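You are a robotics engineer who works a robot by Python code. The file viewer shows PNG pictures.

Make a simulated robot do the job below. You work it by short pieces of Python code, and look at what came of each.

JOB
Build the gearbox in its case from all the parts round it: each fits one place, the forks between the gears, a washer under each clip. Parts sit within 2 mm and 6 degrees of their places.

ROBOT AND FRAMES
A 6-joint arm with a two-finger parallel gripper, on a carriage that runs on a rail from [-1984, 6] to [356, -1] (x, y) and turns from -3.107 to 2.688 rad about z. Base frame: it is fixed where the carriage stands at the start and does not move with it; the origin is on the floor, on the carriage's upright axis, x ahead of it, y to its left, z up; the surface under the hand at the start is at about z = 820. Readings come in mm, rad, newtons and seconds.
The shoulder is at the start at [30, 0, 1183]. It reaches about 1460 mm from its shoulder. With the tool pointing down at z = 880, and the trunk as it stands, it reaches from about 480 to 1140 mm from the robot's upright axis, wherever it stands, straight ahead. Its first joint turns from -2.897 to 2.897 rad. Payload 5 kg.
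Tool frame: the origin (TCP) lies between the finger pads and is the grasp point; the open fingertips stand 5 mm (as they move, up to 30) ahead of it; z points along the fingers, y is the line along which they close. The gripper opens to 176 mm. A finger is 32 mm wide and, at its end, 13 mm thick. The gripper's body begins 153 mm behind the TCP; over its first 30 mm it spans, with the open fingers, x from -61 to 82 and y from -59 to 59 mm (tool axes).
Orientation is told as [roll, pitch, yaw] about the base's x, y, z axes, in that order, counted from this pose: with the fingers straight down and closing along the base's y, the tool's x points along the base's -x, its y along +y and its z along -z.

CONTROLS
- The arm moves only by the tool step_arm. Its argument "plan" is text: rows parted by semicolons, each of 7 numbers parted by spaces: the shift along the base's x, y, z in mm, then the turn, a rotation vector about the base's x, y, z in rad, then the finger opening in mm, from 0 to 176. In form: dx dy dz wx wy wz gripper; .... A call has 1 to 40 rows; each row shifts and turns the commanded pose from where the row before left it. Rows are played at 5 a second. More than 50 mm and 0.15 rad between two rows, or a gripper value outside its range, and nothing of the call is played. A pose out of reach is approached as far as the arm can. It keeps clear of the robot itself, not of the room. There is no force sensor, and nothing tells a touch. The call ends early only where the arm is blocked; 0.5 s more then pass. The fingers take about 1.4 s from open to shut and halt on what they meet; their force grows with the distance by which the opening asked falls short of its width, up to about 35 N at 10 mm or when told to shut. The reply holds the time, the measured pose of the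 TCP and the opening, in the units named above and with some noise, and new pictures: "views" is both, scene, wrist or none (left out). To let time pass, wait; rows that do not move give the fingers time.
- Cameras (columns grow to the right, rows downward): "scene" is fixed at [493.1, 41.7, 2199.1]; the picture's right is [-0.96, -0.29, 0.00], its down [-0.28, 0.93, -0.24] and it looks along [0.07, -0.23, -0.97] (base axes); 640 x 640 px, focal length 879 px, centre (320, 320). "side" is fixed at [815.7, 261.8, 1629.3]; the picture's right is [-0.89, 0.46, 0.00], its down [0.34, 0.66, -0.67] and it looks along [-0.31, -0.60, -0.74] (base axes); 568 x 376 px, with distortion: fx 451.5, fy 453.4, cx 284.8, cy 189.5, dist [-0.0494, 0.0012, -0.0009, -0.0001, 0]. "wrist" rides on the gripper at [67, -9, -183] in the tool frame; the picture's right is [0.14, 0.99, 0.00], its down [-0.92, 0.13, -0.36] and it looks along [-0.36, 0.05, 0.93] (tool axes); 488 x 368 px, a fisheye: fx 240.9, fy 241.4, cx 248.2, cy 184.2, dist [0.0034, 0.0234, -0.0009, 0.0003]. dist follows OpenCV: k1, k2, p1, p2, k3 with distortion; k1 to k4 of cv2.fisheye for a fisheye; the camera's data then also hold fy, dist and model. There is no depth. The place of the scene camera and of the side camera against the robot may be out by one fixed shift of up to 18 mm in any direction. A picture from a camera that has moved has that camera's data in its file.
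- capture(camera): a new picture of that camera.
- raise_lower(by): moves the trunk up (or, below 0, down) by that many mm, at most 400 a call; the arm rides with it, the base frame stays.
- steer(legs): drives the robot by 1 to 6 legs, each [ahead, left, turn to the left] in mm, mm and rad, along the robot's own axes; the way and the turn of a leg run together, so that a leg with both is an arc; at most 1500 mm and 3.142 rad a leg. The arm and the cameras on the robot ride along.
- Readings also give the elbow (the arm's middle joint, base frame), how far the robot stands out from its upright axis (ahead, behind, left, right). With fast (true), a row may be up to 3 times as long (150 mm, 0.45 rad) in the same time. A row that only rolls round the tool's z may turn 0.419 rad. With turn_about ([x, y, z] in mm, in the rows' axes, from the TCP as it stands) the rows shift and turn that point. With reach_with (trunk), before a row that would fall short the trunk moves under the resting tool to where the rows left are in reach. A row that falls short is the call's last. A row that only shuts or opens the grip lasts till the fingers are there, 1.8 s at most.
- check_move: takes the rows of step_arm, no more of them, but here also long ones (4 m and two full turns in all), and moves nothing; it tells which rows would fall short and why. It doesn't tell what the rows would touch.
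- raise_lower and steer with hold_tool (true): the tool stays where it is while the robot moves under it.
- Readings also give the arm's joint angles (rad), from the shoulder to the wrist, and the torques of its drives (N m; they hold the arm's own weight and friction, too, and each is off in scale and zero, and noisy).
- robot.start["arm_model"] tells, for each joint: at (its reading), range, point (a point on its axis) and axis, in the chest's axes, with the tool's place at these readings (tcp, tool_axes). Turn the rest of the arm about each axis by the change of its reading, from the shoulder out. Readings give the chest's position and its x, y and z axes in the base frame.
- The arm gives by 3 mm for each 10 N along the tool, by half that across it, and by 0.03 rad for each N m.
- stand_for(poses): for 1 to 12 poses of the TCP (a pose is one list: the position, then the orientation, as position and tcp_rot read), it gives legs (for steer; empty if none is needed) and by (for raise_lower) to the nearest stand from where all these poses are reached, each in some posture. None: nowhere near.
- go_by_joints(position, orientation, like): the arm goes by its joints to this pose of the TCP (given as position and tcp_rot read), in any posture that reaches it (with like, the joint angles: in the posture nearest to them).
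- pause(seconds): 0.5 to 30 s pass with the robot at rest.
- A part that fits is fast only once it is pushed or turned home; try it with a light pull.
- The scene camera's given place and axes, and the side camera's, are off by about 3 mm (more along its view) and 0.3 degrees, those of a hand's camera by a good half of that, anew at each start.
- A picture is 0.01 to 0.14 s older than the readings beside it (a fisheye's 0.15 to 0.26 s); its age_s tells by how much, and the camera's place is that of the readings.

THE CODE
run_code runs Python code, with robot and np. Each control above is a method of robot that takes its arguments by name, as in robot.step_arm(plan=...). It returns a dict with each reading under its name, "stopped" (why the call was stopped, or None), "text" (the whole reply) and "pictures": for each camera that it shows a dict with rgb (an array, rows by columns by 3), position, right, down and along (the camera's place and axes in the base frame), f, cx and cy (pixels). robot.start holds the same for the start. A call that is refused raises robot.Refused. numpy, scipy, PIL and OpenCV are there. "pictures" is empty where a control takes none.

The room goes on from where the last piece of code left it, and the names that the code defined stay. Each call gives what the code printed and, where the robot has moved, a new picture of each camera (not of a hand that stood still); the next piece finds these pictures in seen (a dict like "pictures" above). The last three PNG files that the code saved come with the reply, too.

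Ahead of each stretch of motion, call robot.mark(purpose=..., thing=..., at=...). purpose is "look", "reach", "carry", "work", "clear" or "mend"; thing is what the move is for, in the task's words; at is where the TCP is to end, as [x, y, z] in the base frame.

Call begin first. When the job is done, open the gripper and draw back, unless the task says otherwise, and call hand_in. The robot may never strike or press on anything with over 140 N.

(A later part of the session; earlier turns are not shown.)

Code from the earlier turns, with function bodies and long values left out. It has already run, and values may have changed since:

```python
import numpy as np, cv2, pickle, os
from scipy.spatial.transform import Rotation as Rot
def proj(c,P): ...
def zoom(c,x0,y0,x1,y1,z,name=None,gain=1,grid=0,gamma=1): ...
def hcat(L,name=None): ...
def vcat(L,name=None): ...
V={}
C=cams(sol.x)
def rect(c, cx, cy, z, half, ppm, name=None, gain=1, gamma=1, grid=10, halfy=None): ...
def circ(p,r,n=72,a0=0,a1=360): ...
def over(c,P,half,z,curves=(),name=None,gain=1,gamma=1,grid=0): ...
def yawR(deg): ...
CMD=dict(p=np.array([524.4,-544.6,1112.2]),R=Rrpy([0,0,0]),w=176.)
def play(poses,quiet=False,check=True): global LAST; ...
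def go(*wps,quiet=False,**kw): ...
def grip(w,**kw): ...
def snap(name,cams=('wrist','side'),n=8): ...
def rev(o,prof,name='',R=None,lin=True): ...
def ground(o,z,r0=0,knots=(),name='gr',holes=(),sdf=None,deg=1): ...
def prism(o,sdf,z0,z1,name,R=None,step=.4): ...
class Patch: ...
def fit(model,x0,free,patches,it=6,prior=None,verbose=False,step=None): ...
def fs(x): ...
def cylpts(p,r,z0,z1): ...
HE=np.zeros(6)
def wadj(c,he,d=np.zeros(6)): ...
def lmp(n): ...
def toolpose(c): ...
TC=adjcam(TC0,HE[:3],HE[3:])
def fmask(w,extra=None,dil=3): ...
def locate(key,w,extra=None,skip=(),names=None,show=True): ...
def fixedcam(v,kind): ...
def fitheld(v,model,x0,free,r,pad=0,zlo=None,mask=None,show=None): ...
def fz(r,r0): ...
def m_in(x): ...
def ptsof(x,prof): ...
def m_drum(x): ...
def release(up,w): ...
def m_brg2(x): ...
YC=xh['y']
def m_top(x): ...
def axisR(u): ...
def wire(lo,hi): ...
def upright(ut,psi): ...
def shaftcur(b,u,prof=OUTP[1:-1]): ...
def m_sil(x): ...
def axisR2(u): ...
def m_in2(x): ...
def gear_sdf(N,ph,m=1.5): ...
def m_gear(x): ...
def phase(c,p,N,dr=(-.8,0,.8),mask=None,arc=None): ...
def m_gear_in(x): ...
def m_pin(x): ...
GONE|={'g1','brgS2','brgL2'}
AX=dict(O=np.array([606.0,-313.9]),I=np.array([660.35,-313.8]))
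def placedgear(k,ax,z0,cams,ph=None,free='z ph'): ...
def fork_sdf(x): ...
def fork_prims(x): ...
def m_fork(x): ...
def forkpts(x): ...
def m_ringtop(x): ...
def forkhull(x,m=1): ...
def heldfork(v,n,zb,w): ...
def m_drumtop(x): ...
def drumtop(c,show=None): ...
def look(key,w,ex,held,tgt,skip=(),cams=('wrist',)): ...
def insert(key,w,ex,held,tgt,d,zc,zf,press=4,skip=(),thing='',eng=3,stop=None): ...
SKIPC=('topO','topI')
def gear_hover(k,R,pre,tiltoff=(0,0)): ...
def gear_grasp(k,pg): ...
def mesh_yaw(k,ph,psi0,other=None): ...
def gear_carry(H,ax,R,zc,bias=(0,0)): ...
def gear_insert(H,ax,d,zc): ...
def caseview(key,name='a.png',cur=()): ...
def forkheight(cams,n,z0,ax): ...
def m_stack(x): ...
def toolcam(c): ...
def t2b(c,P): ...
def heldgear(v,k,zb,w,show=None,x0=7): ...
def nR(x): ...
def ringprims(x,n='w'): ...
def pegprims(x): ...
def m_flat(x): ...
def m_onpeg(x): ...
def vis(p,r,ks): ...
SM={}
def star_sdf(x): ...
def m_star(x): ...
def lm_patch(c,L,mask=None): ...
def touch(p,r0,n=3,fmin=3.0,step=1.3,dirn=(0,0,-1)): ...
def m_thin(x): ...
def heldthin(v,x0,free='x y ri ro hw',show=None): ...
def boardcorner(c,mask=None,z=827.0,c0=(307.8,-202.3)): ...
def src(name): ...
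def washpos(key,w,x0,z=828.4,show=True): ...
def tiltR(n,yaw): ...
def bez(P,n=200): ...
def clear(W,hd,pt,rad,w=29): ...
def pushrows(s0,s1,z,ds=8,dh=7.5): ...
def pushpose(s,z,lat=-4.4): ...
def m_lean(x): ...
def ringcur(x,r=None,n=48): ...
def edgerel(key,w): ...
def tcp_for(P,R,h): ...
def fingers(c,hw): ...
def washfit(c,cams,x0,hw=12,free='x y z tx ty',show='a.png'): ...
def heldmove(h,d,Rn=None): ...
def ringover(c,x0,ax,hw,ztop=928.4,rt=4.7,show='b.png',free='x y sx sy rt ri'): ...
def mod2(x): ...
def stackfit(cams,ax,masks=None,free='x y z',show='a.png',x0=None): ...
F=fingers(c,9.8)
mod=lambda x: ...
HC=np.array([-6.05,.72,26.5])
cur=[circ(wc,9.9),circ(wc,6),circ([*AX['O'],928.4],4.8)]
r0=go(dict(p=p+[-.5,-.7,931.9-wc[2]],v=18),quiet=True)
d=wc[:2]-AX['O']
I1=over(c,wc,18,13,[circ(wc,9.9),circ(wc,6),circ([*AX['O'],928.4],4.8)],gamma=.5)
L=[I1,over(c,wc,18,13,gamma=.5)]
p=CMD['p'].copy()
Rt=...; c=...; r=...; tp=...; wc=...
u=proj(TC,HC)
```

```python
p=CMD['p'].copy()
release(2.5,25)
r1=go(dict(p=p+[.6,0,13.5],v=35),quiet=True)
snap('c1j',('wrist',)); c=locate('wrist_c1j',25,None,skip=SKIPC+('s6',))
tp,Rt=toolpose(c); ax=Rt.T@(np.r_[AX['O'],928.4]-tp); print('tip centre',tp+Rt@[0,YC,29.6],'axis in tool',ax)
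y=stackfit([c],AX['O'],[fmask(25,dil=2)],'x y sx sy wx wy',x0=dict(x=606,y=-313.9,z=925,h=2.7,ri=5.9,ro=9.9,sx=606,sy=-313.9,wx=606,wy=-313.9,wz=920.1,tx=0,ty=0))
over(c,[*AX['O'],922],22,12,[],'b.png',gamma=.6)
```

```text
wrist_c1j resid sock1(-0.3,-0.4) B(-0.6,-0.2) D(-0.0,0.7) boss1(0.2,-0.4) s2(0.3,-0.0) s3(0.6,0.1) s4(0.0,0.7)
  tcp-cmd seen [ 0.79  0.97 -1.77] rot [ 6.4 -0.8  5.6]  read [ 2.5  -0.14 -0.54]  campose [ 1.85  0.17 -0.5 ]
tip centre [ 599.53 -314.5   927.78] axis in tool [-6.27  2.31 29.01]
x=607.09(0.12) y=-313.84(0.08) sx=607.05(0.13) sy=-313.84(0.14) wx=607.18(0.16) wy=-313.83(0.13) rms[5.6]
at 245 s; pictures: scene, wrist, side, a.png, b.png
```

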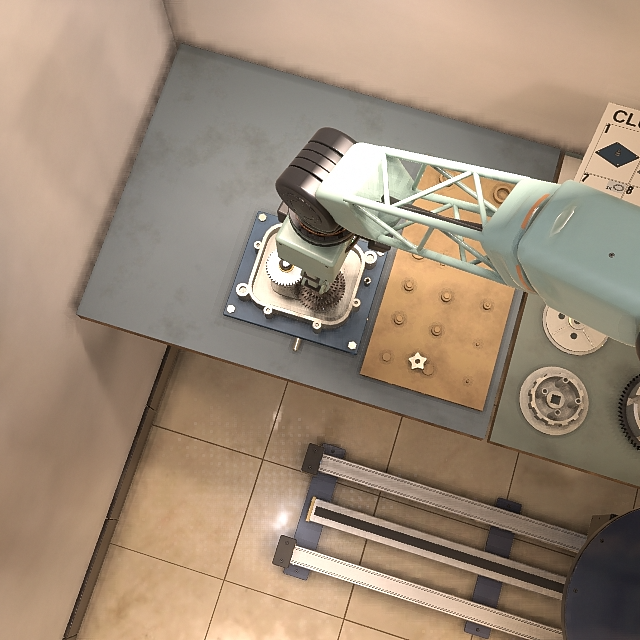

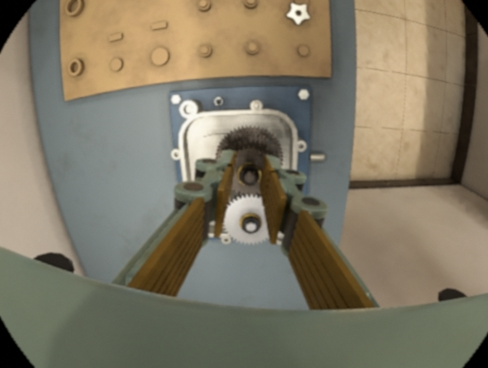

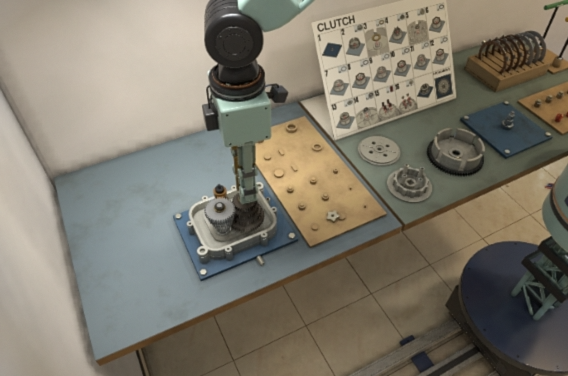

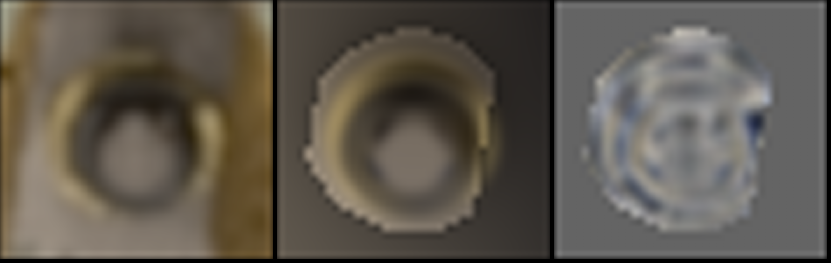

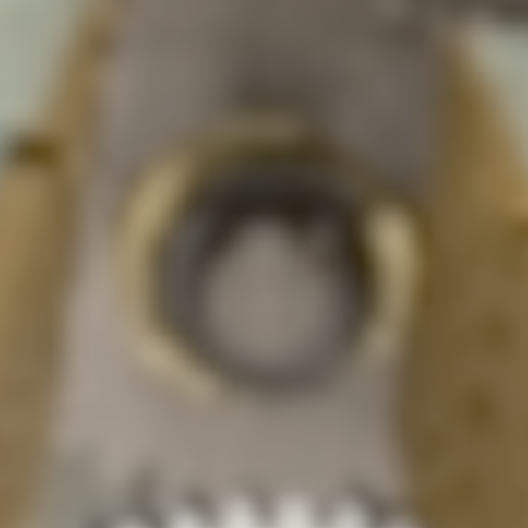

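```python
p=CMD['p']+[4.5,.9,0]
r=play([(p,CMD['R'],14.5),(p+[0,0,-1.5],CMD['R'],14.5),(p+[0,0,-4.5],CMD['R'],14.5)],quiet=True)
for k,dz in(('c1k',0),('c1l',-3.5),('c1m',-4.0)):
    if dz: r=go(dict(p=CMD['p']+[0,0,dz],v=14),quiet=True)
    snap(k,('wrist',)); c=locate('wrist_'+k,14.5,None,skip=SKIPC+('s6',),show=False); tp,Rt=toolpose(c)
    print(k,'force',round(fz(r,r1),1),round(fz(r,r0),1),'cmd',round(CMD['p'][2],1),'read z',r['position'][2],'seen',np.round(tp,2),'axis in tool',np.round(Rt.T@(np.r_[AX['O'],928.4]-tp),1))
u=proj(TC,[0,0,27]); hcat([zoom(V[k],u[0]-18,u[1]-18,u[0]+18,u[1]+18,13,gamma=.5,grid=5) for k in('wrist_c1k','wrist_c1l','wrist_c1m') if k in V],'a.png')
```

```text
c1k force -1.2 -0.0 cmd 954.6 read z 954.0 seen [ 604.04 -313.07  953.58] axis in tool [-2.  -0.4 25.2]
c1l force 8.6 9.8 cmd 951.1 read z 954.0 seen [ 603.92 -312.79  953.91] axis in tool [-2.1 -0.7 25.5]
c1m force 15.7 16.9 cmd 947.1 read z 953.9 seen [ 603.59 -312.72  953.2 ] axis in tool [-2.3 -0.7 24.8]
at 247 s; pictures: scene, wrist, side, a.png
```

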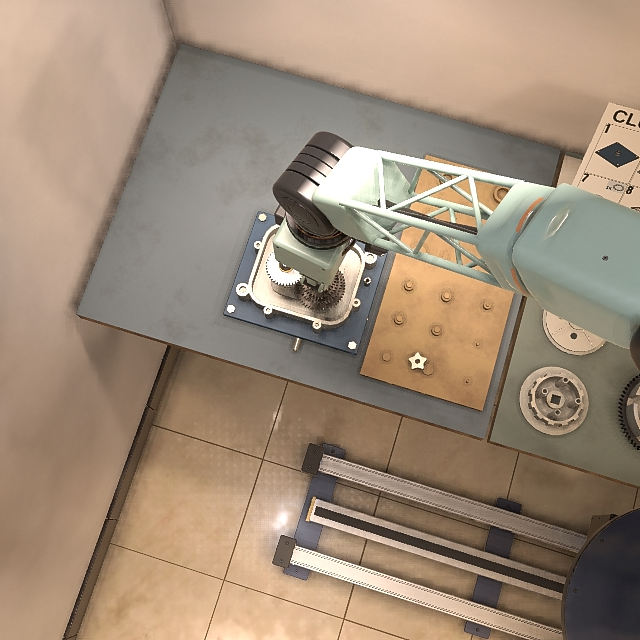

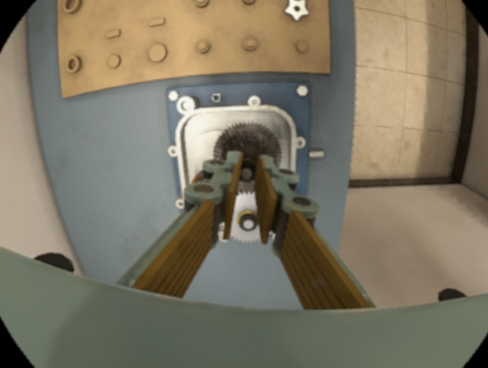

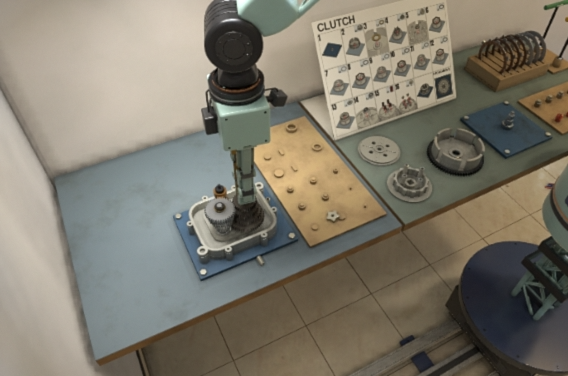

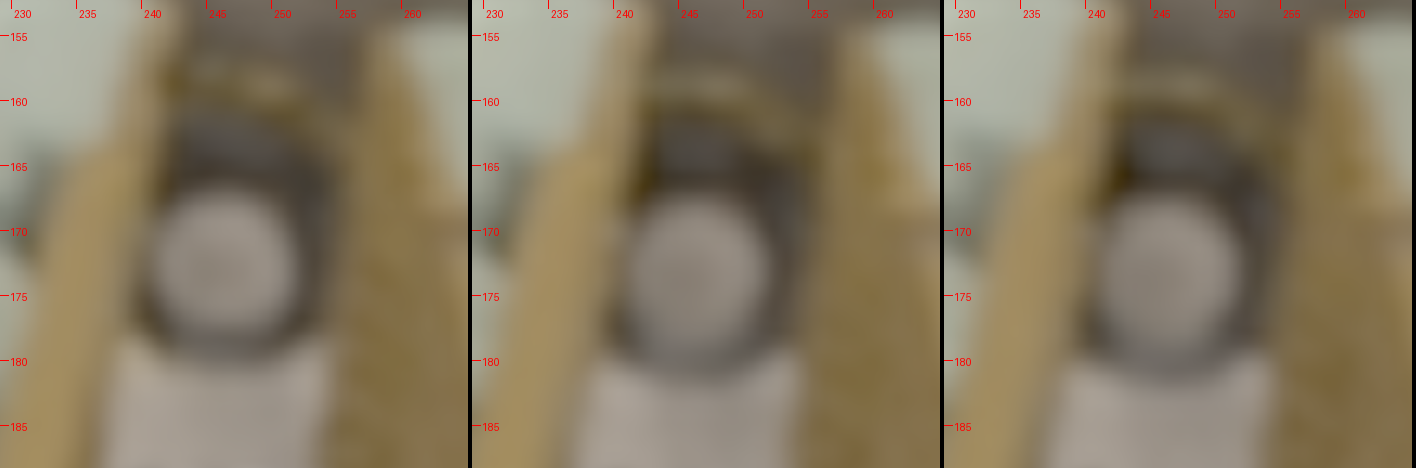

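```python
k='c1n'; r=go(dict(p=CMD['p']+[0,-.5,-6.5],v=18),quiet=True)
snap(k,('wrist',)); c=locate('wrist_'+k,14.5,None,skip=SKIPC+('s6',),show=False); tp,Rt=toolpose(c)
print(k,'force',round(fz(r,r1),1),round(fz(r,r0),1),'cmd',round(CMD['p'][2],1),'read z',r['position'][2],'seen',np.round(tp,2),'axis in tool',np.round(Rt.T@(np.r_[AX['O'],928.4]-tp),1))
u=proj(TC,[0,0,27]); hcat([zoom(V[k],u[0]-18,u[1]-18,u[0]+18,u[1]+18,13,gamma=.5,grid=5) for k in('wrist_c1m','wrist_c1n') if k in V],'a.png')
```

```text
c1n force 29.0 30.2 cmd 940.6 read z 953.7 seen [ 603.99 -312.93  953.27] axis in tool [-1.9 -0.6 24.9]
at 248 s; pictures: scene, wrist, side, a.png
```

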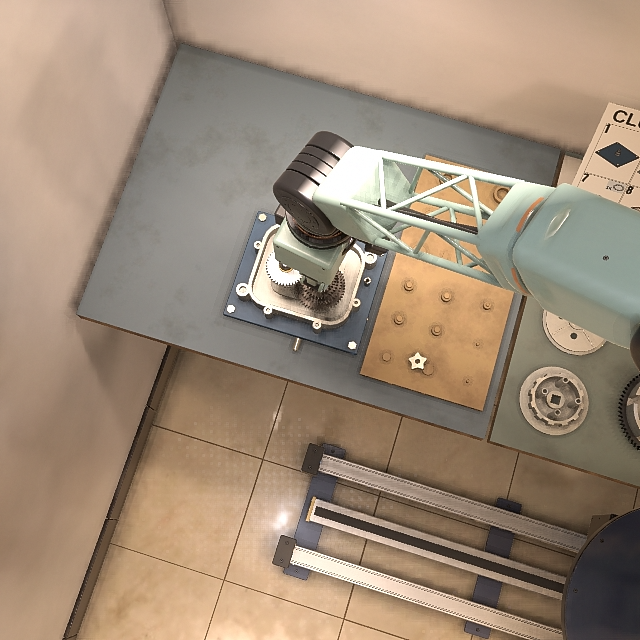

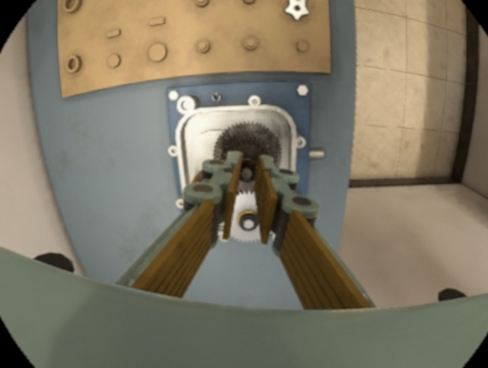

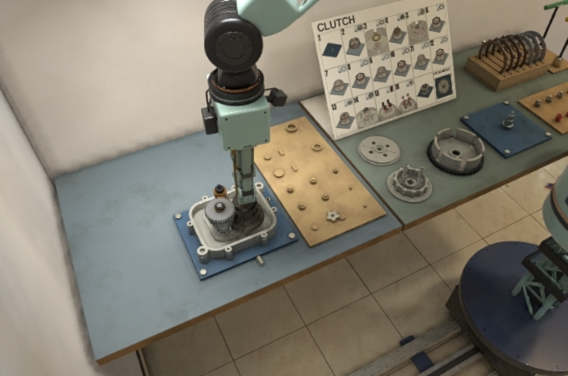

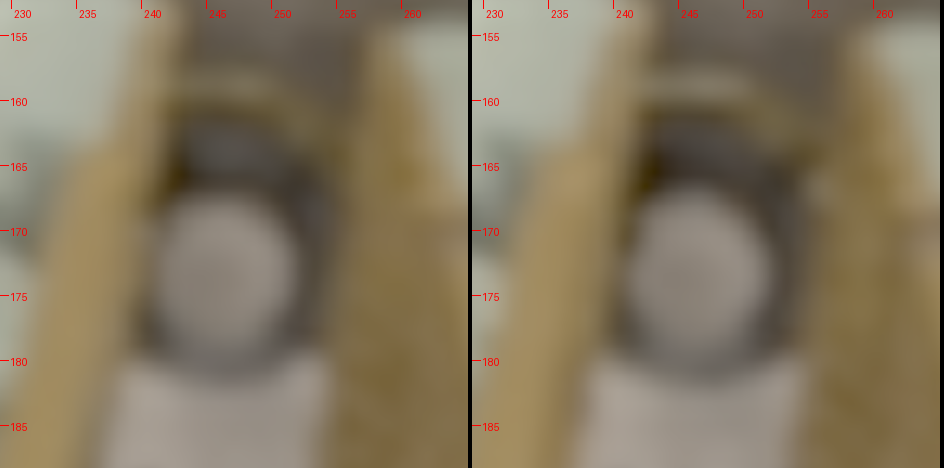

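```python
ks=['wrist_w1p','wrist_w2a','wrist_w2b','wrist_c2a','wrist_c1a','wrist_w1u','wrist_c1d']
S0=lmp('star')
hcat([rect(C[k],426,-247,835.9,26,4.5,grid=0) for k in ks[:4]],'a.png')
vcat([hcat([over(C[k],S0,24,8) for k in ks[:4]]),hcat([over(C[k],S0,18,10.6) for k in ks[4:]]+[over(fixedcam(V['side_c1a'],'side'),S0,14,13.7)])],'a.png')
hcat([over(C[k],[*AX['D'],922],20,10,gamma=.55) for k in('wrist_w1u','wrist_w1w','wrist_c2d','wrist_c2i')],'b.png')
```

```text
at 248 s; pictures: a.png, b.png
```

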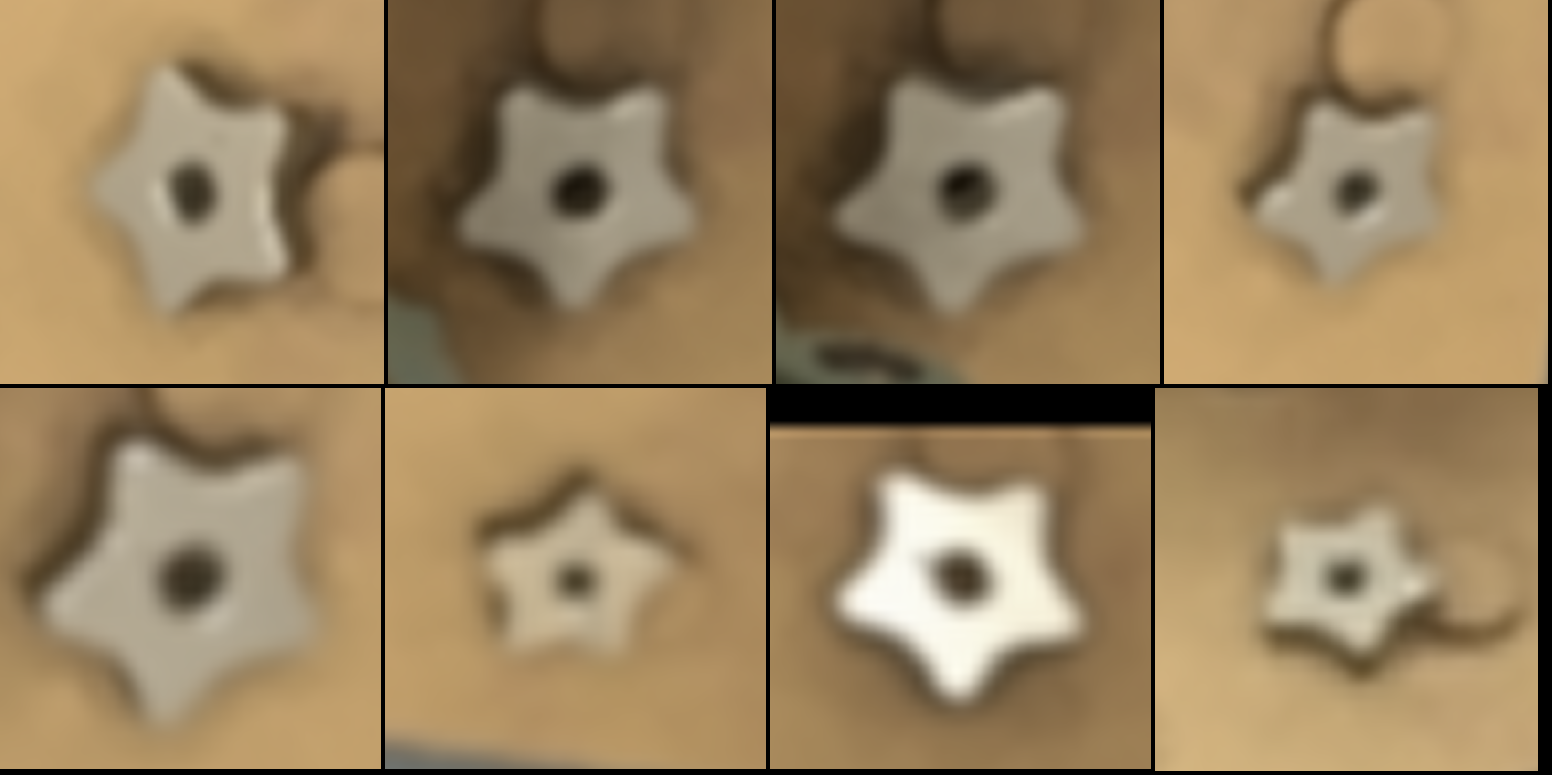

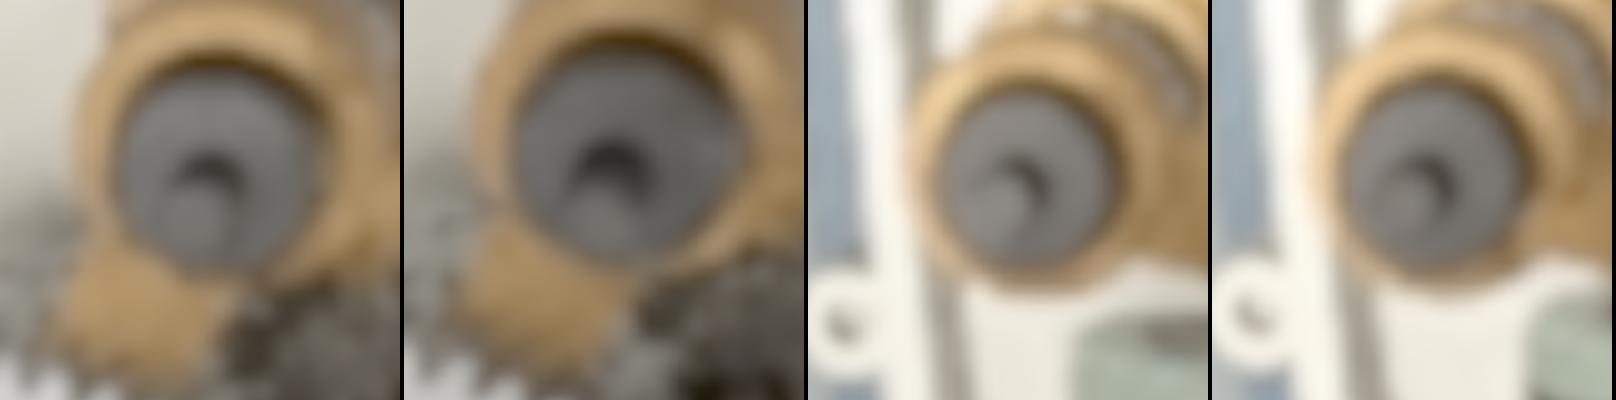

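```python
def m_star2(x):
    o=np.array([x['x'],x['y'],x['z']]); R=nR(x)
    return prism(o,star_sdf(x),-x['h'],0,'s',R=R)+rev(o,[(0,-x['h']+.1),(x['ri']-.05,-x['h']+.1),(x['ri']-.05,0)],'hole',R=R)+rev([406.3,-242,829],[(0,0),(9.5,0),(9.5,-2)],'pad')+ground(o,827,0,[(10,5)])
x=dict(SM['star'],tx=0,ty=0)
cams=[C[k] for k in ks]+[fixedcam(V['side_c1a'],'side')]
Ps=[Patch(k_,cylpts(S0,17,827,836),pad=1) for k_ in cams]
xs_=fit(m_star2,x,'x y z tx ty h an ro rv ri',Ps,it=5); print(fs(xs_))
vcat([P.show(int(220/P.wd)) for P in (Ps[0],Ps[1],Ps[4],Ps[7])],'a.png')
kd=('wrist_w1u','wrist_w1v','wrist_c2d','wrist_c2i','wrist_c2e','wrist_c2g')
def m_dt(x):
    o=[x['x'],x['y'],x['z']]
    return rev([x['px'],x['py'],x['z']],[(0,x['hp']),(x['rp'],x['hp']),(x['rp'],0)],'p')+rev(o,[(0,0),(x['ro'],0),(x['ro']+.8,-.8),(x['ro']+.8,-22)],'d')+ground(o,x['z']-18,0,[(10,3)],deg=2)
x=dict(x=AX['D'][0],y=AX['D'][1],px=AX['D'][0],py=AX['D'][1],z=918.2,rp=3.3,ro=8.9,hp=10)
Pd=[Patch(C[k],np.r_[circ([*AX['D'],918.2],9,20),circ([*AX['D'],928.2],3.5,12)],pad=1) for k in kd]
xd=fit(m_dt,x,'x y z px py rp ro hp',Pd,it=6); print(fs(xd))
vcat([P.show(int(220/P.wd),gamma=.6) for P in Pd[:4]],'b.png')
```

```text
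x=426.026(0.016) y=-247.207(0.018) z=835.67(0.04) tx=0.41(0.04) ty=1.15(0.04) h=6.89(0.14) an=-0.80(0.02) ro=16.28(0.04) rv=10.18(0.02) ri=3.41(0.03) rms[9.2, 6.1, 6.2, 6.0, 5.5, 3.9, 5.8, 7.6]
x=640.38(0.07) y=-365.80(0.07) z=917.09(0.13) px=640.30(0.06) py=-366.02(0.05) rp=3.36(0.06) ro=8.73(0.06) hp=9.81(0.29) rms[3.9, 6.2, 4.3, 6.8, 5.3, 5.4]
at 248 s; pictures: a.png, b.png
```

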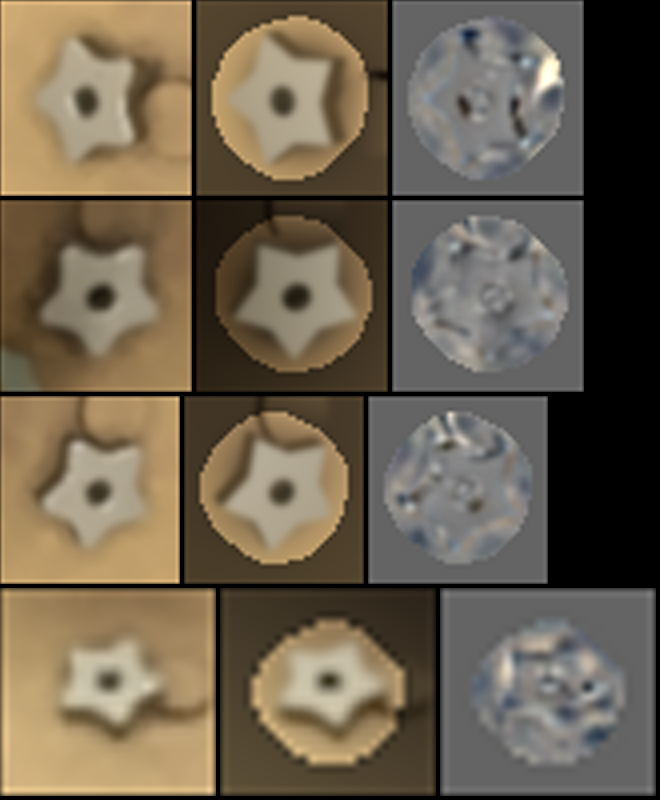

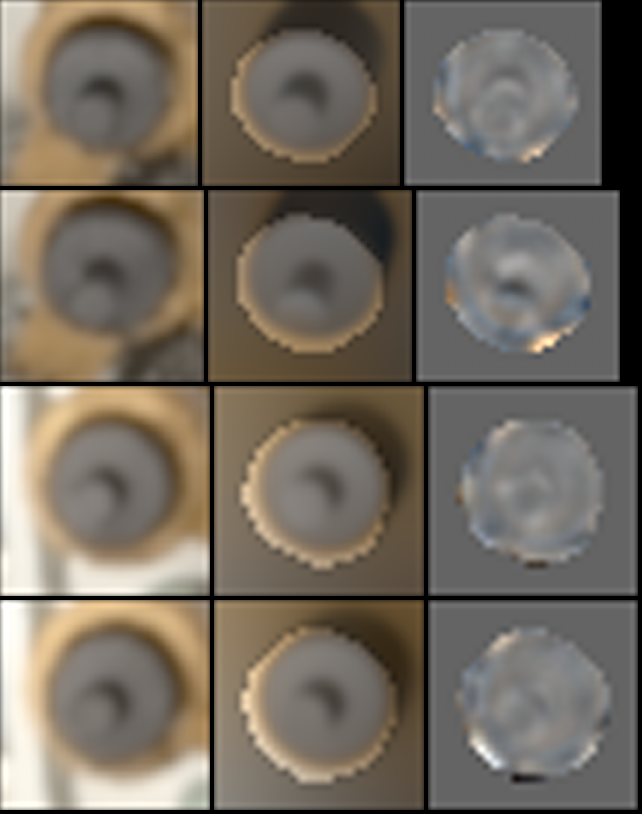

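```python
S0=np.array([xs_['x'],xs_['y'],xs_['z']]); Rs_true=Rot.from_matrix(nR(xs_))*yawR(-21.3)
RERR=Rot.from_rotvec([.006,.004,.0065]); Rs=RERR.inv()*Rs_true
HS=np.array([0,-.8,24.1]); OFFB=np.array([.5,2.6,-.8])
pg=tcp_for(S0,Rs_true,HS)-OFFB; ns=nR(xs_)[:,2]; ph=pg+ns*17
p=CMD['p'].copy()
robot.mark(purpose="reach",thing="star",at=list(np.round(pg+OFFB,1)))
r0=go(dict(p=p+[0,0,36],v=90,b=10),dict(p=[520,-285,968],w=38,v=260,b=45),dict(p=ph+ns*22,R=Rs,v=240,b=15),dict(p=ph,v=80))
snap('sa',('wrist','side','scene'))
c=locate('wrist_sa',38,None,skip=SKIPC+('star',))
Dc=fixedcam(V['side_sa'],'side'); Sc=fixedcam(V['scene_sa'],'scene')
x=dict(xs_); P=Patch(c,cylpts(S0,17,827,836),pad=1,mask=fmask(38,dil=2)); x=fit(m_star2,x,'x y an',[P],it=6); print(fs(x))
tp,Rt=toolpose(c); print('in tool',Rt.T@(np.array([x['x'],x['y'],x['z']])-tp),tp,'normal in tool',Rt.T@ns)
hcat([over(c,S0,30,9,gain=1.3,gamma=.8),over(Dc,[633,-314,920],26,9,gamma=.8),over(Sc,[633,-314,920],34,7)],'a.png')
for k in 'OI': y=stackfit([Dc,Sc],AX[k],None,'x y z wz sx sy',show=None,x0=dict(x=AX[k][0],y=AX[k][1],z=924,h=3,ri=5.9,ro=9.9,sx=AX[k][0],sy=AX[k][1],wx=AX[k][0],wy=AX[k][1],wz=920.3,tx=0,ty=0))
```

```text
t 250.3 cmd [ 430.53 -250.75  877.26] err [ 1.4  0.3 -2.6] rot(mrad) [8. 2. 6.] w 37.9 tq [-4.23, -66.07, -0.49, -11.57, -0.02, 0.38, -0.19] chest z 1183.2
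wrist_sa resid D(-0.1,-0.1) s3(0.0,-0.1)
  tcp-cmd seen [ 1.22  0.96 -2.63] rot [6.3 2.2 7.3]  read [ 1.37  0.25 -2.56]  campose [ 0.62 -0.33 -2.73]
x=426.14(0.04) y=-247.26(0.04) an=-0.83(0.05) rms[6.7]
in tool [ 1.43  0.42 39.41] [ 431.76 -249.8   874.63] normal in tool [-0.  0. -1.]
x=606.52(0.11) y=-314.20(0.15) z=923.90(0.27) wz=919.76(0.18) sx=606.51(0.16) sy=-313.09(0.14) rms[4.1, 26.2]
x=660.42(0.09) y=-314.23(0.15) z=924.75(0.31) wz=920.24(0.34) sx=660.39(0.21) sy=-313.25(0.15) rms[5.9, 26.2]
at 250 s; pictures: scene, wrist, side, a.png
```

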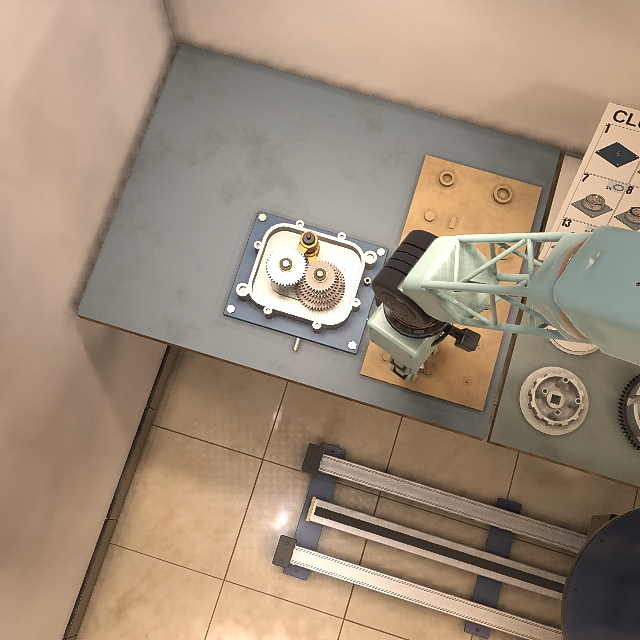

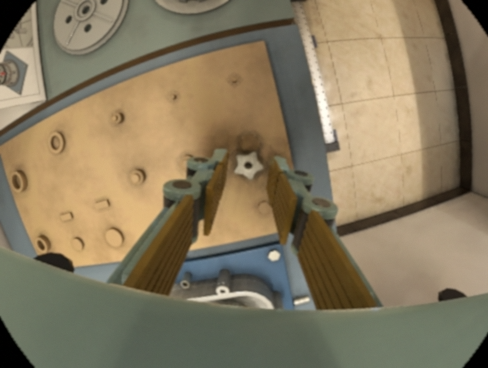

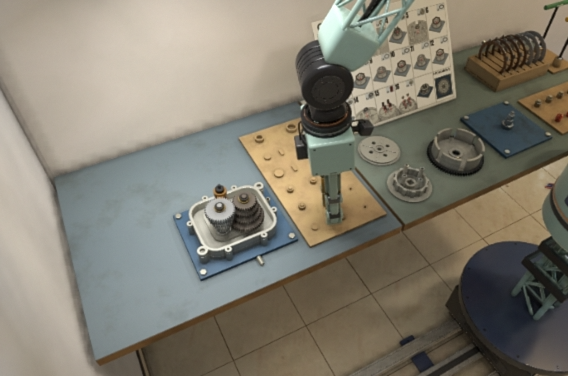

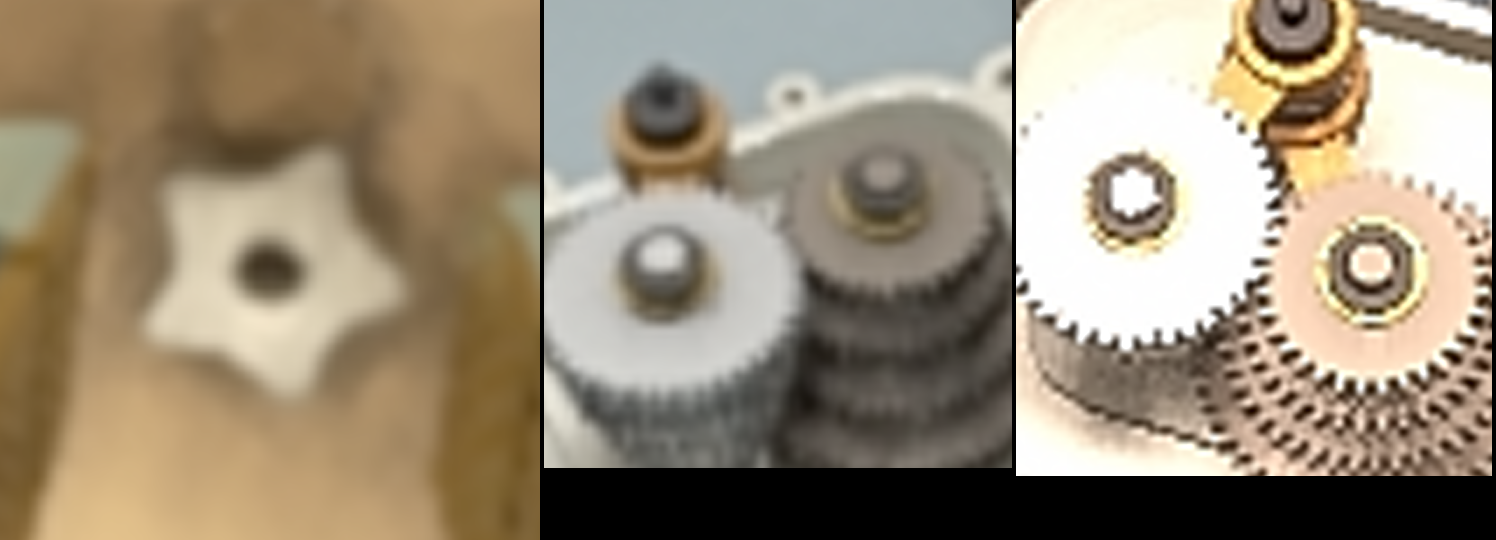

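```python
d=Rt.T@(np.array([x['x'],x['y'],x['z']])-tp); pt=CMD['p']+Rt@(d-HS)
r=go(dict(p=pt+ns*7,w=36,v=45,b=3),dict(p=pt,v=22),quiet=True); f=fz(r,r0); print('f',f,r['position'])
snap('sb',('wrist',)); c=locate('wrist_sb',36,None,skip=SKIPC+('star',))
tp,Rt=toolpose(c); P=Patch(c,cylpts(S0,17,827,836),pad=1,mask=fmask(36,dil=2)); x=fit(m_star2,x,'x y an',[P],it=6); print(fs(x))
d=Rt.T@(np.array([x['x'],x['y'],x['z']])-tp); print('in tool',d)
if f<4 and abs(d[0])<4 and abs(d[1]+.8)<1.8 and 22.5<d[2]<25.7:
    r=grip(22); snap('sc',('wrist',)); c=locate('wrist_sc',29,None,skip=SKIPC+('star',))
over(c,S0,30,11,[],'a.png',gain=1.3)
```

```text
f -0.7644388063320496 [431.6, -246.9, 861.3]
wrist_sb resid D(0.1,-0.1)
  tcp-cmd seen [ 0.96  1.64 -0.86] rot [7.4 3.8 6.2]  read [ 3.67  1.56 -0.93]  campose [ 1.41  0.47 -0.73]
x=425.58(0.05) y=-247.26(0.04) an=-0.85(0.06) rms[5.8]
in tool [-0.25 -1.56 25.87]
at 251 s; pictures: scene, wrist, side, a.png
```

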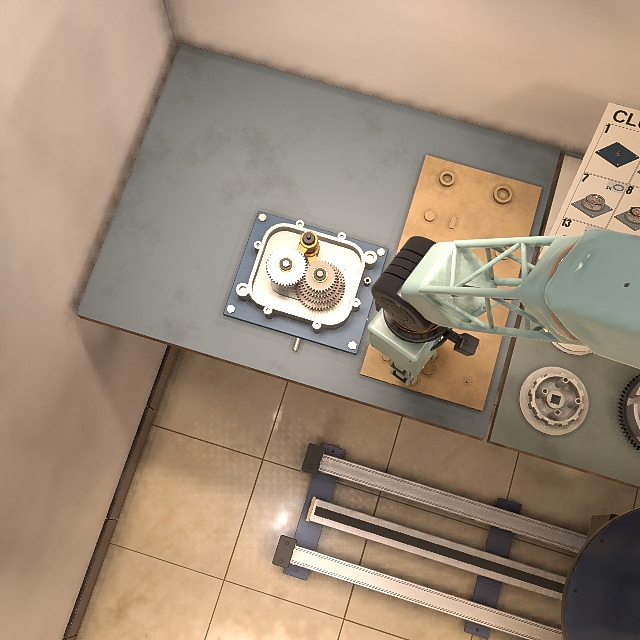

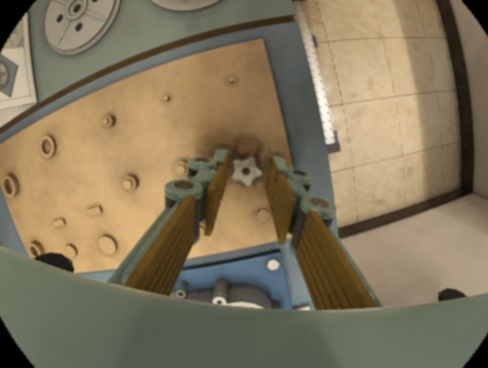

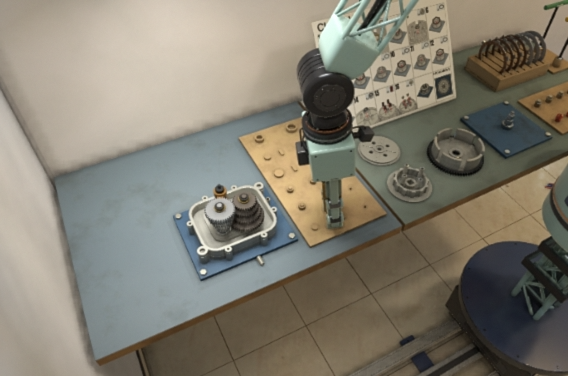

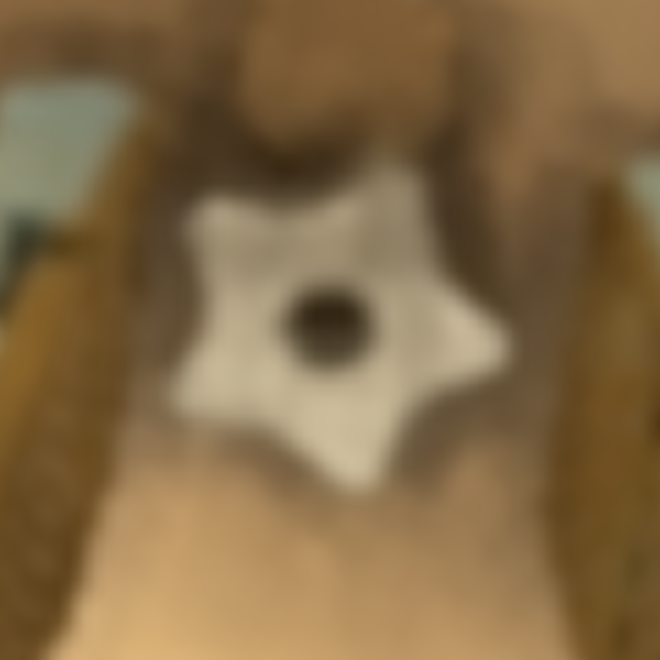

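```python
pt=CMD['p']+Rt@np.array([0,-.6,1.7])
r=play([(pt,CMD['R'],36.),(pt,CMD['R'],23.)]); print('f',fz(r,r0))
snap('sc',('wrist',)); c=locate('wrist_sc',29,None,skip=SKIPC+('star',)); tp,Rt=toolpose(c)
F=fingers(c,r['width']/2); mod=lambda x:m_star2(x)+F
P=Patch(c,cylpts(S0,17,830,836),pad=1); x=fit(mod,x,'x y an',[P],it=6); print(fs(x))
d=Rt.T@(np.array([x['x'],x['y'],x['z']])-tp); print('in tool',d); xsg=x
hcat([over(c,S0,28,9,[],gain=1.3),P.show(6)],'a.png')
```

```text
t 252.1 cmd [ 427.51 -248.95  860.54] err [ 1.6  0.8 -1.6] rot(mrad) [8. 2. 6.] w 26.7 tq [-3.95, -67.4, -3.4, -14.17, -0.05, 0.81, -0.33] chest z 1183.2
f -2.6659083697719748
Traceback (most recent call last):
  File "code150", line 3, in <module>
    snap('sc',('wrist',)); c=locate('wrist_sc',29,None,skip=SKIPC+('star',)); tp,Rt=toolpose(c)
                             ~~~~~~^^^^^^^^^^^^^^^^^^^^^^^^^^^^^^^^^^^^^^^^^
ValueError: cannot reshape array of size 0 into shape (2,)
at 252 s; pictures: scene, wrist, side
```

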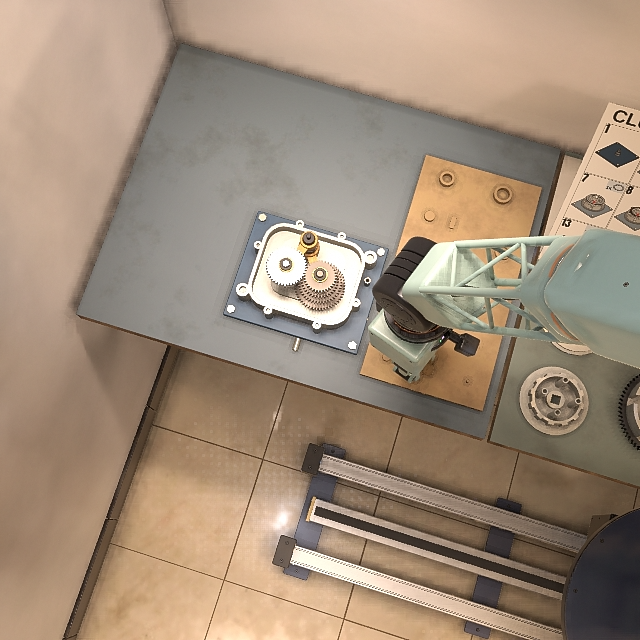

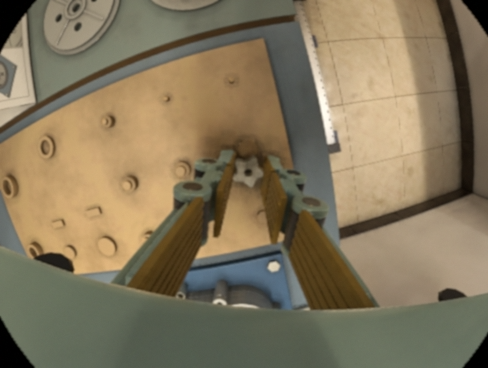

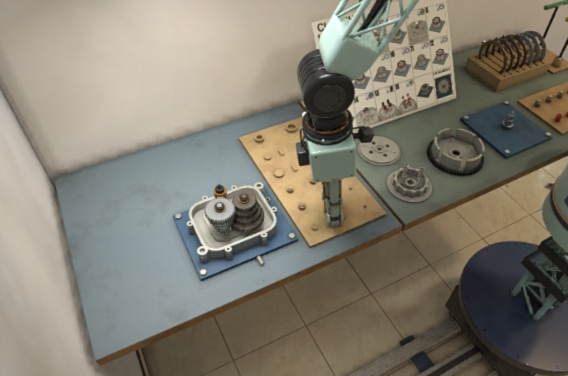

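```python
c=wadj(V['wrist_sc'],HE); C['wrist_sc']=c; tp,Rt=toolpose(c); print(tp,tp-CMD['p'])
F=fingers(c,13.4); mod=lambda x:m_star2(x)+F
for k in range(2):
    P=Patch(c,cylpts(S0,17,830,836),pad=1); x=fit(mod,x,'x y an',[P],it=6)
print(fs(x))
d=Rt.T@(np.array([x['x'],x['y'],x['z']])-tp); print('in tool',d); xsg=x
y=fit(mod,x,'x y an tx ty',[P],it=6); print(fs(y))
hcat([over(c,S0,28,9,[],gain=1.3),P.show(6)],'a.png')
```

```text
[ 427.74 -246.93  858.88] [ 0.22  2.02 -1.66]
x=425.62(0.05) y=-245.34(0.04) an=-0.68(0.06) rms[5.5]
in tool [-0.3   0.76 23.35]
x=425.61(0.06) y=-245.35(0.05) an=-0.68(0.07) tx=0.45(0.20) ty=1.15(0.18) rms[5.5]
at 252 s; pictures: a.png
```

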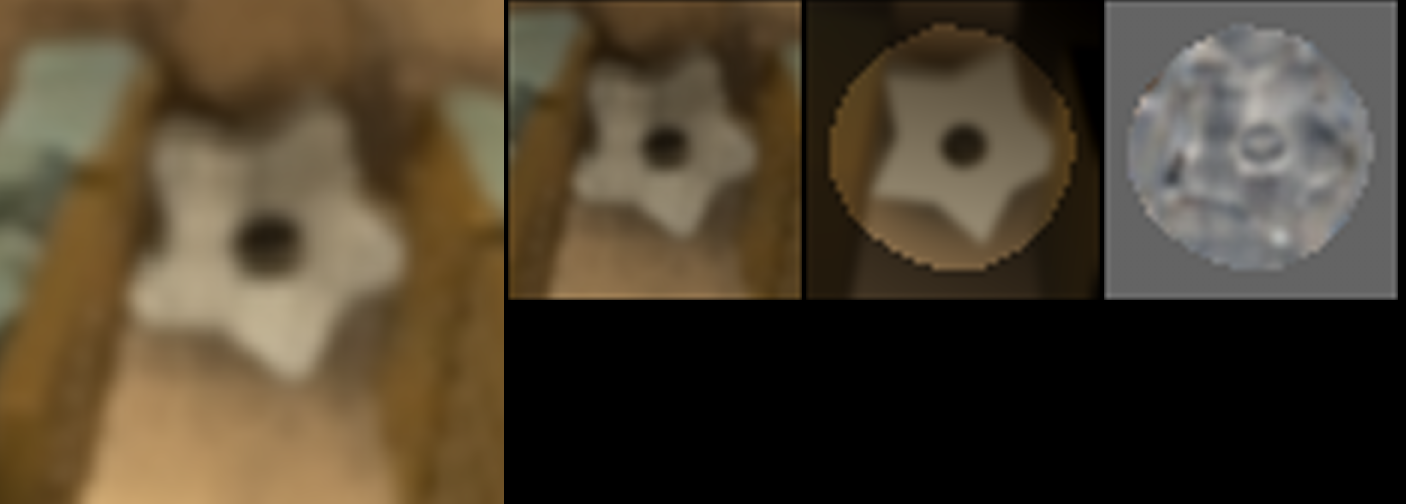

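```python
GONE.add('star'); HS=np.array([-.35,.76,23.6]); AXD=np.array([640.4,-366.0]); OFF3=np.array([1.8,2.2,.2])
Rt_=yawR(-21.3); Rp=RERR.inv()*Rt_; pt=tcp_for([*AXD,939.5],Rt_,HS)-OFF3; p=CMD['p'].copy()
robot.mark(purpose="carry",thing="star",at=list(np.round(pt+OFF3-[0,0,15],1)))
r0=go(dict(p=p+ns*26,v=70,b=12),dict(p=[525,-305,pt[2]+18],R=Rp,v=260,b=45),dict(p=pt+[0,0,14],v=240,b=10),dict(p=pt,v=50))
snap('sd',('wrist','scene','side'))
c=locate('wrist_sd',27,None,skip=SKIPC); Sc=fixedcam(V['scene_sd'],'scene'); Dc=fixedcam(V['side_sd'],'side')
tp,Rt=toolpose(c); wc=tp+Rt@HS; print(wc,wc[:2]-AXD,'tilt',Rt[:,2])
F=fingers(c,13.4)
def m_starh(x):
    o=np.array([x['x'],x['y'],x['z']]); R=nR(x)
    return prism(o,star_sdf(x),-x['h'],0,'s',R=R)+rev(o,[(0,-x['h']+.1),(x['ri']-.05,-x['h']+.1),(x['ri']-.05,0)],'hole',R=R)+F+ground(o,x['z']-25,0,[(10,4)],deg=2)
x=dict(xsg,x=wc[0],y=wc[1],z=wc[2],tx=0,ty=0)
P=Patch(c,circ(wc,16.5),pad=1); x=fit(m_starh,x,'x y an',[P],it=6); print(fs(x),'in tool',Rt.T@(np.array([x['x'],x['y'],x['z']])-tp))
cur=[circ(wc,3.7),circ([*AXD,927.5],3.3)]
hcat([over(c,wc,24,10,cur,gamma=.7),P.show(7,gamma=.7)],'a.png')
```

```text
Traceback (most recent call last):
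  File "code152", line 4, in <module>
    r0=go(dict(p=p+ns*26,v=70,b=12),dict(p=[525,-305,pt[2]+18],R=Rp,v=260,b=45),dict(p=pt+[0,0,14],v=240,b=10),dict(p=pt,v=50))
Refused: row 5 steps farther than a row can; nothing moved
at 252 s; pictures: scene, wrist, side
```

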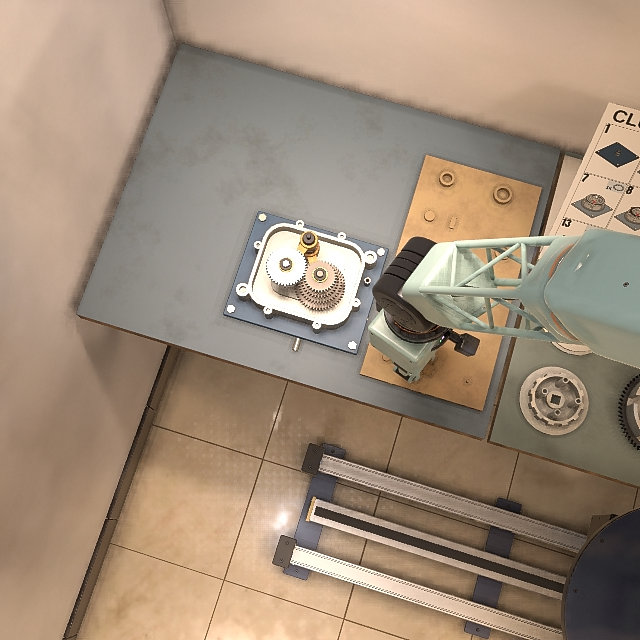

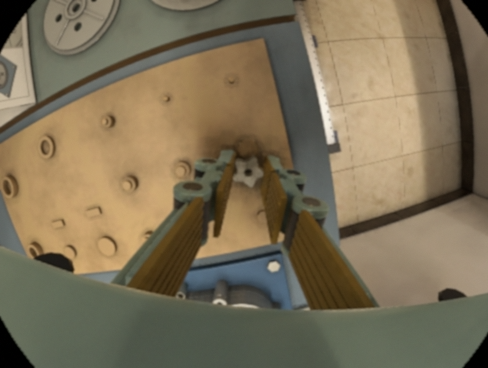

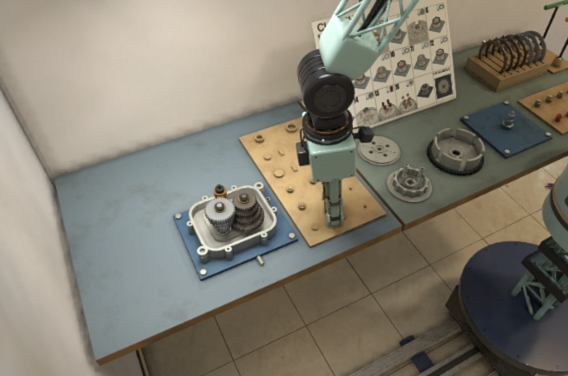

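```python
r0=go(dict(p=p+ns*26,v=70,b=12),dict(p=[525,-305,pt[2]+18],R=Rp,v=230,b=45),dict(p=pt+[0,0,14],v=230,b=10),dict(p=pt,v=50))
snap('sd',('wrist','scene','side'))
c=locate('wrist_sd',27,None,skip=SKIPC); Sc=fixedcam(V['scene_sd'],'scene'); Dc=fixedcam(V['side_sd'],'side')
tp,Rt=toolpose(c); wc=tp+Rt@HS; print(wc,wc[:2]-AXD,'tilt',Rt[:,2])
F=fingers(c,13.4)
def m_starh(x):
    o=np.array([x['x'],x['y'],x['z']]); R=nR(x)
    return prism(o,star_sdf(x),-x['h'],0,'s',R=R)+rev(o,[(0,-x['h']+.1),(x['ri']-.05,-x['h']+.1),(x['ri']-.05,0)],'hole',R=R)+F+ground(o,x['z']-25,0,[(10,4)],deg=2)
x=dict(xsg,x=wc[0],y=wc[1],z=wc[2],tx=0,ty=0)
P=Patch(c,circ(wc,16.5),pad=1); x=fit(m_starh,x,'x y an',[P],it=6); print(fs(x),'in tool',Rt.T@(np.array([x['x'],x['y'],x['z']])-tp))
cur=[circ(wc,3.7),circ([*AXD,927.5],3.3)]
hcat([over(c,wc,24,10,cur,gamma=.7),P.show(7,gamma=.7)],'a.png')
```

```text
t 254.9 cmd [ 638.   -368.78  962.9 ] err [ 3.1 -0.   0.5] rot(mrad) [3. 3. 5.] w 26.7 tq [-3.28, -79.58, 0.52, -22.41, -0.38, 0.37, -0.22] chest z 1183.2
wrist_sd resid sock1(-1.4,-3.5) A(-0.8,1.1) B(0.4,0.8) C(-2.0,-0.8) D(0.9,-0.3) boss1(-1.2,-1.0) s2(0.3,1.0) s3(1.1,0.1) s4(0.3,-0.2) s5(-0.3,-0.6)
  tcp-cmd seen [2.83 0.85 0.56] rot [5.5 2.8 6.2]  read [ 3.1  -0.02  0.5 ]  campose [ 3.03  1.42 -0.91]
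[ 641.45 -367.37  939.86] [ 1.05 -1.37] tilt [ 0. -0. -1.]
x=641.52(0.09) y=-367.47(0.07) an=-0.65(0.10) rms[12.6] in tool [-0.45  0.69 23.6 ]
at 255 s; pictures: scene, wrist, side, a.png
```

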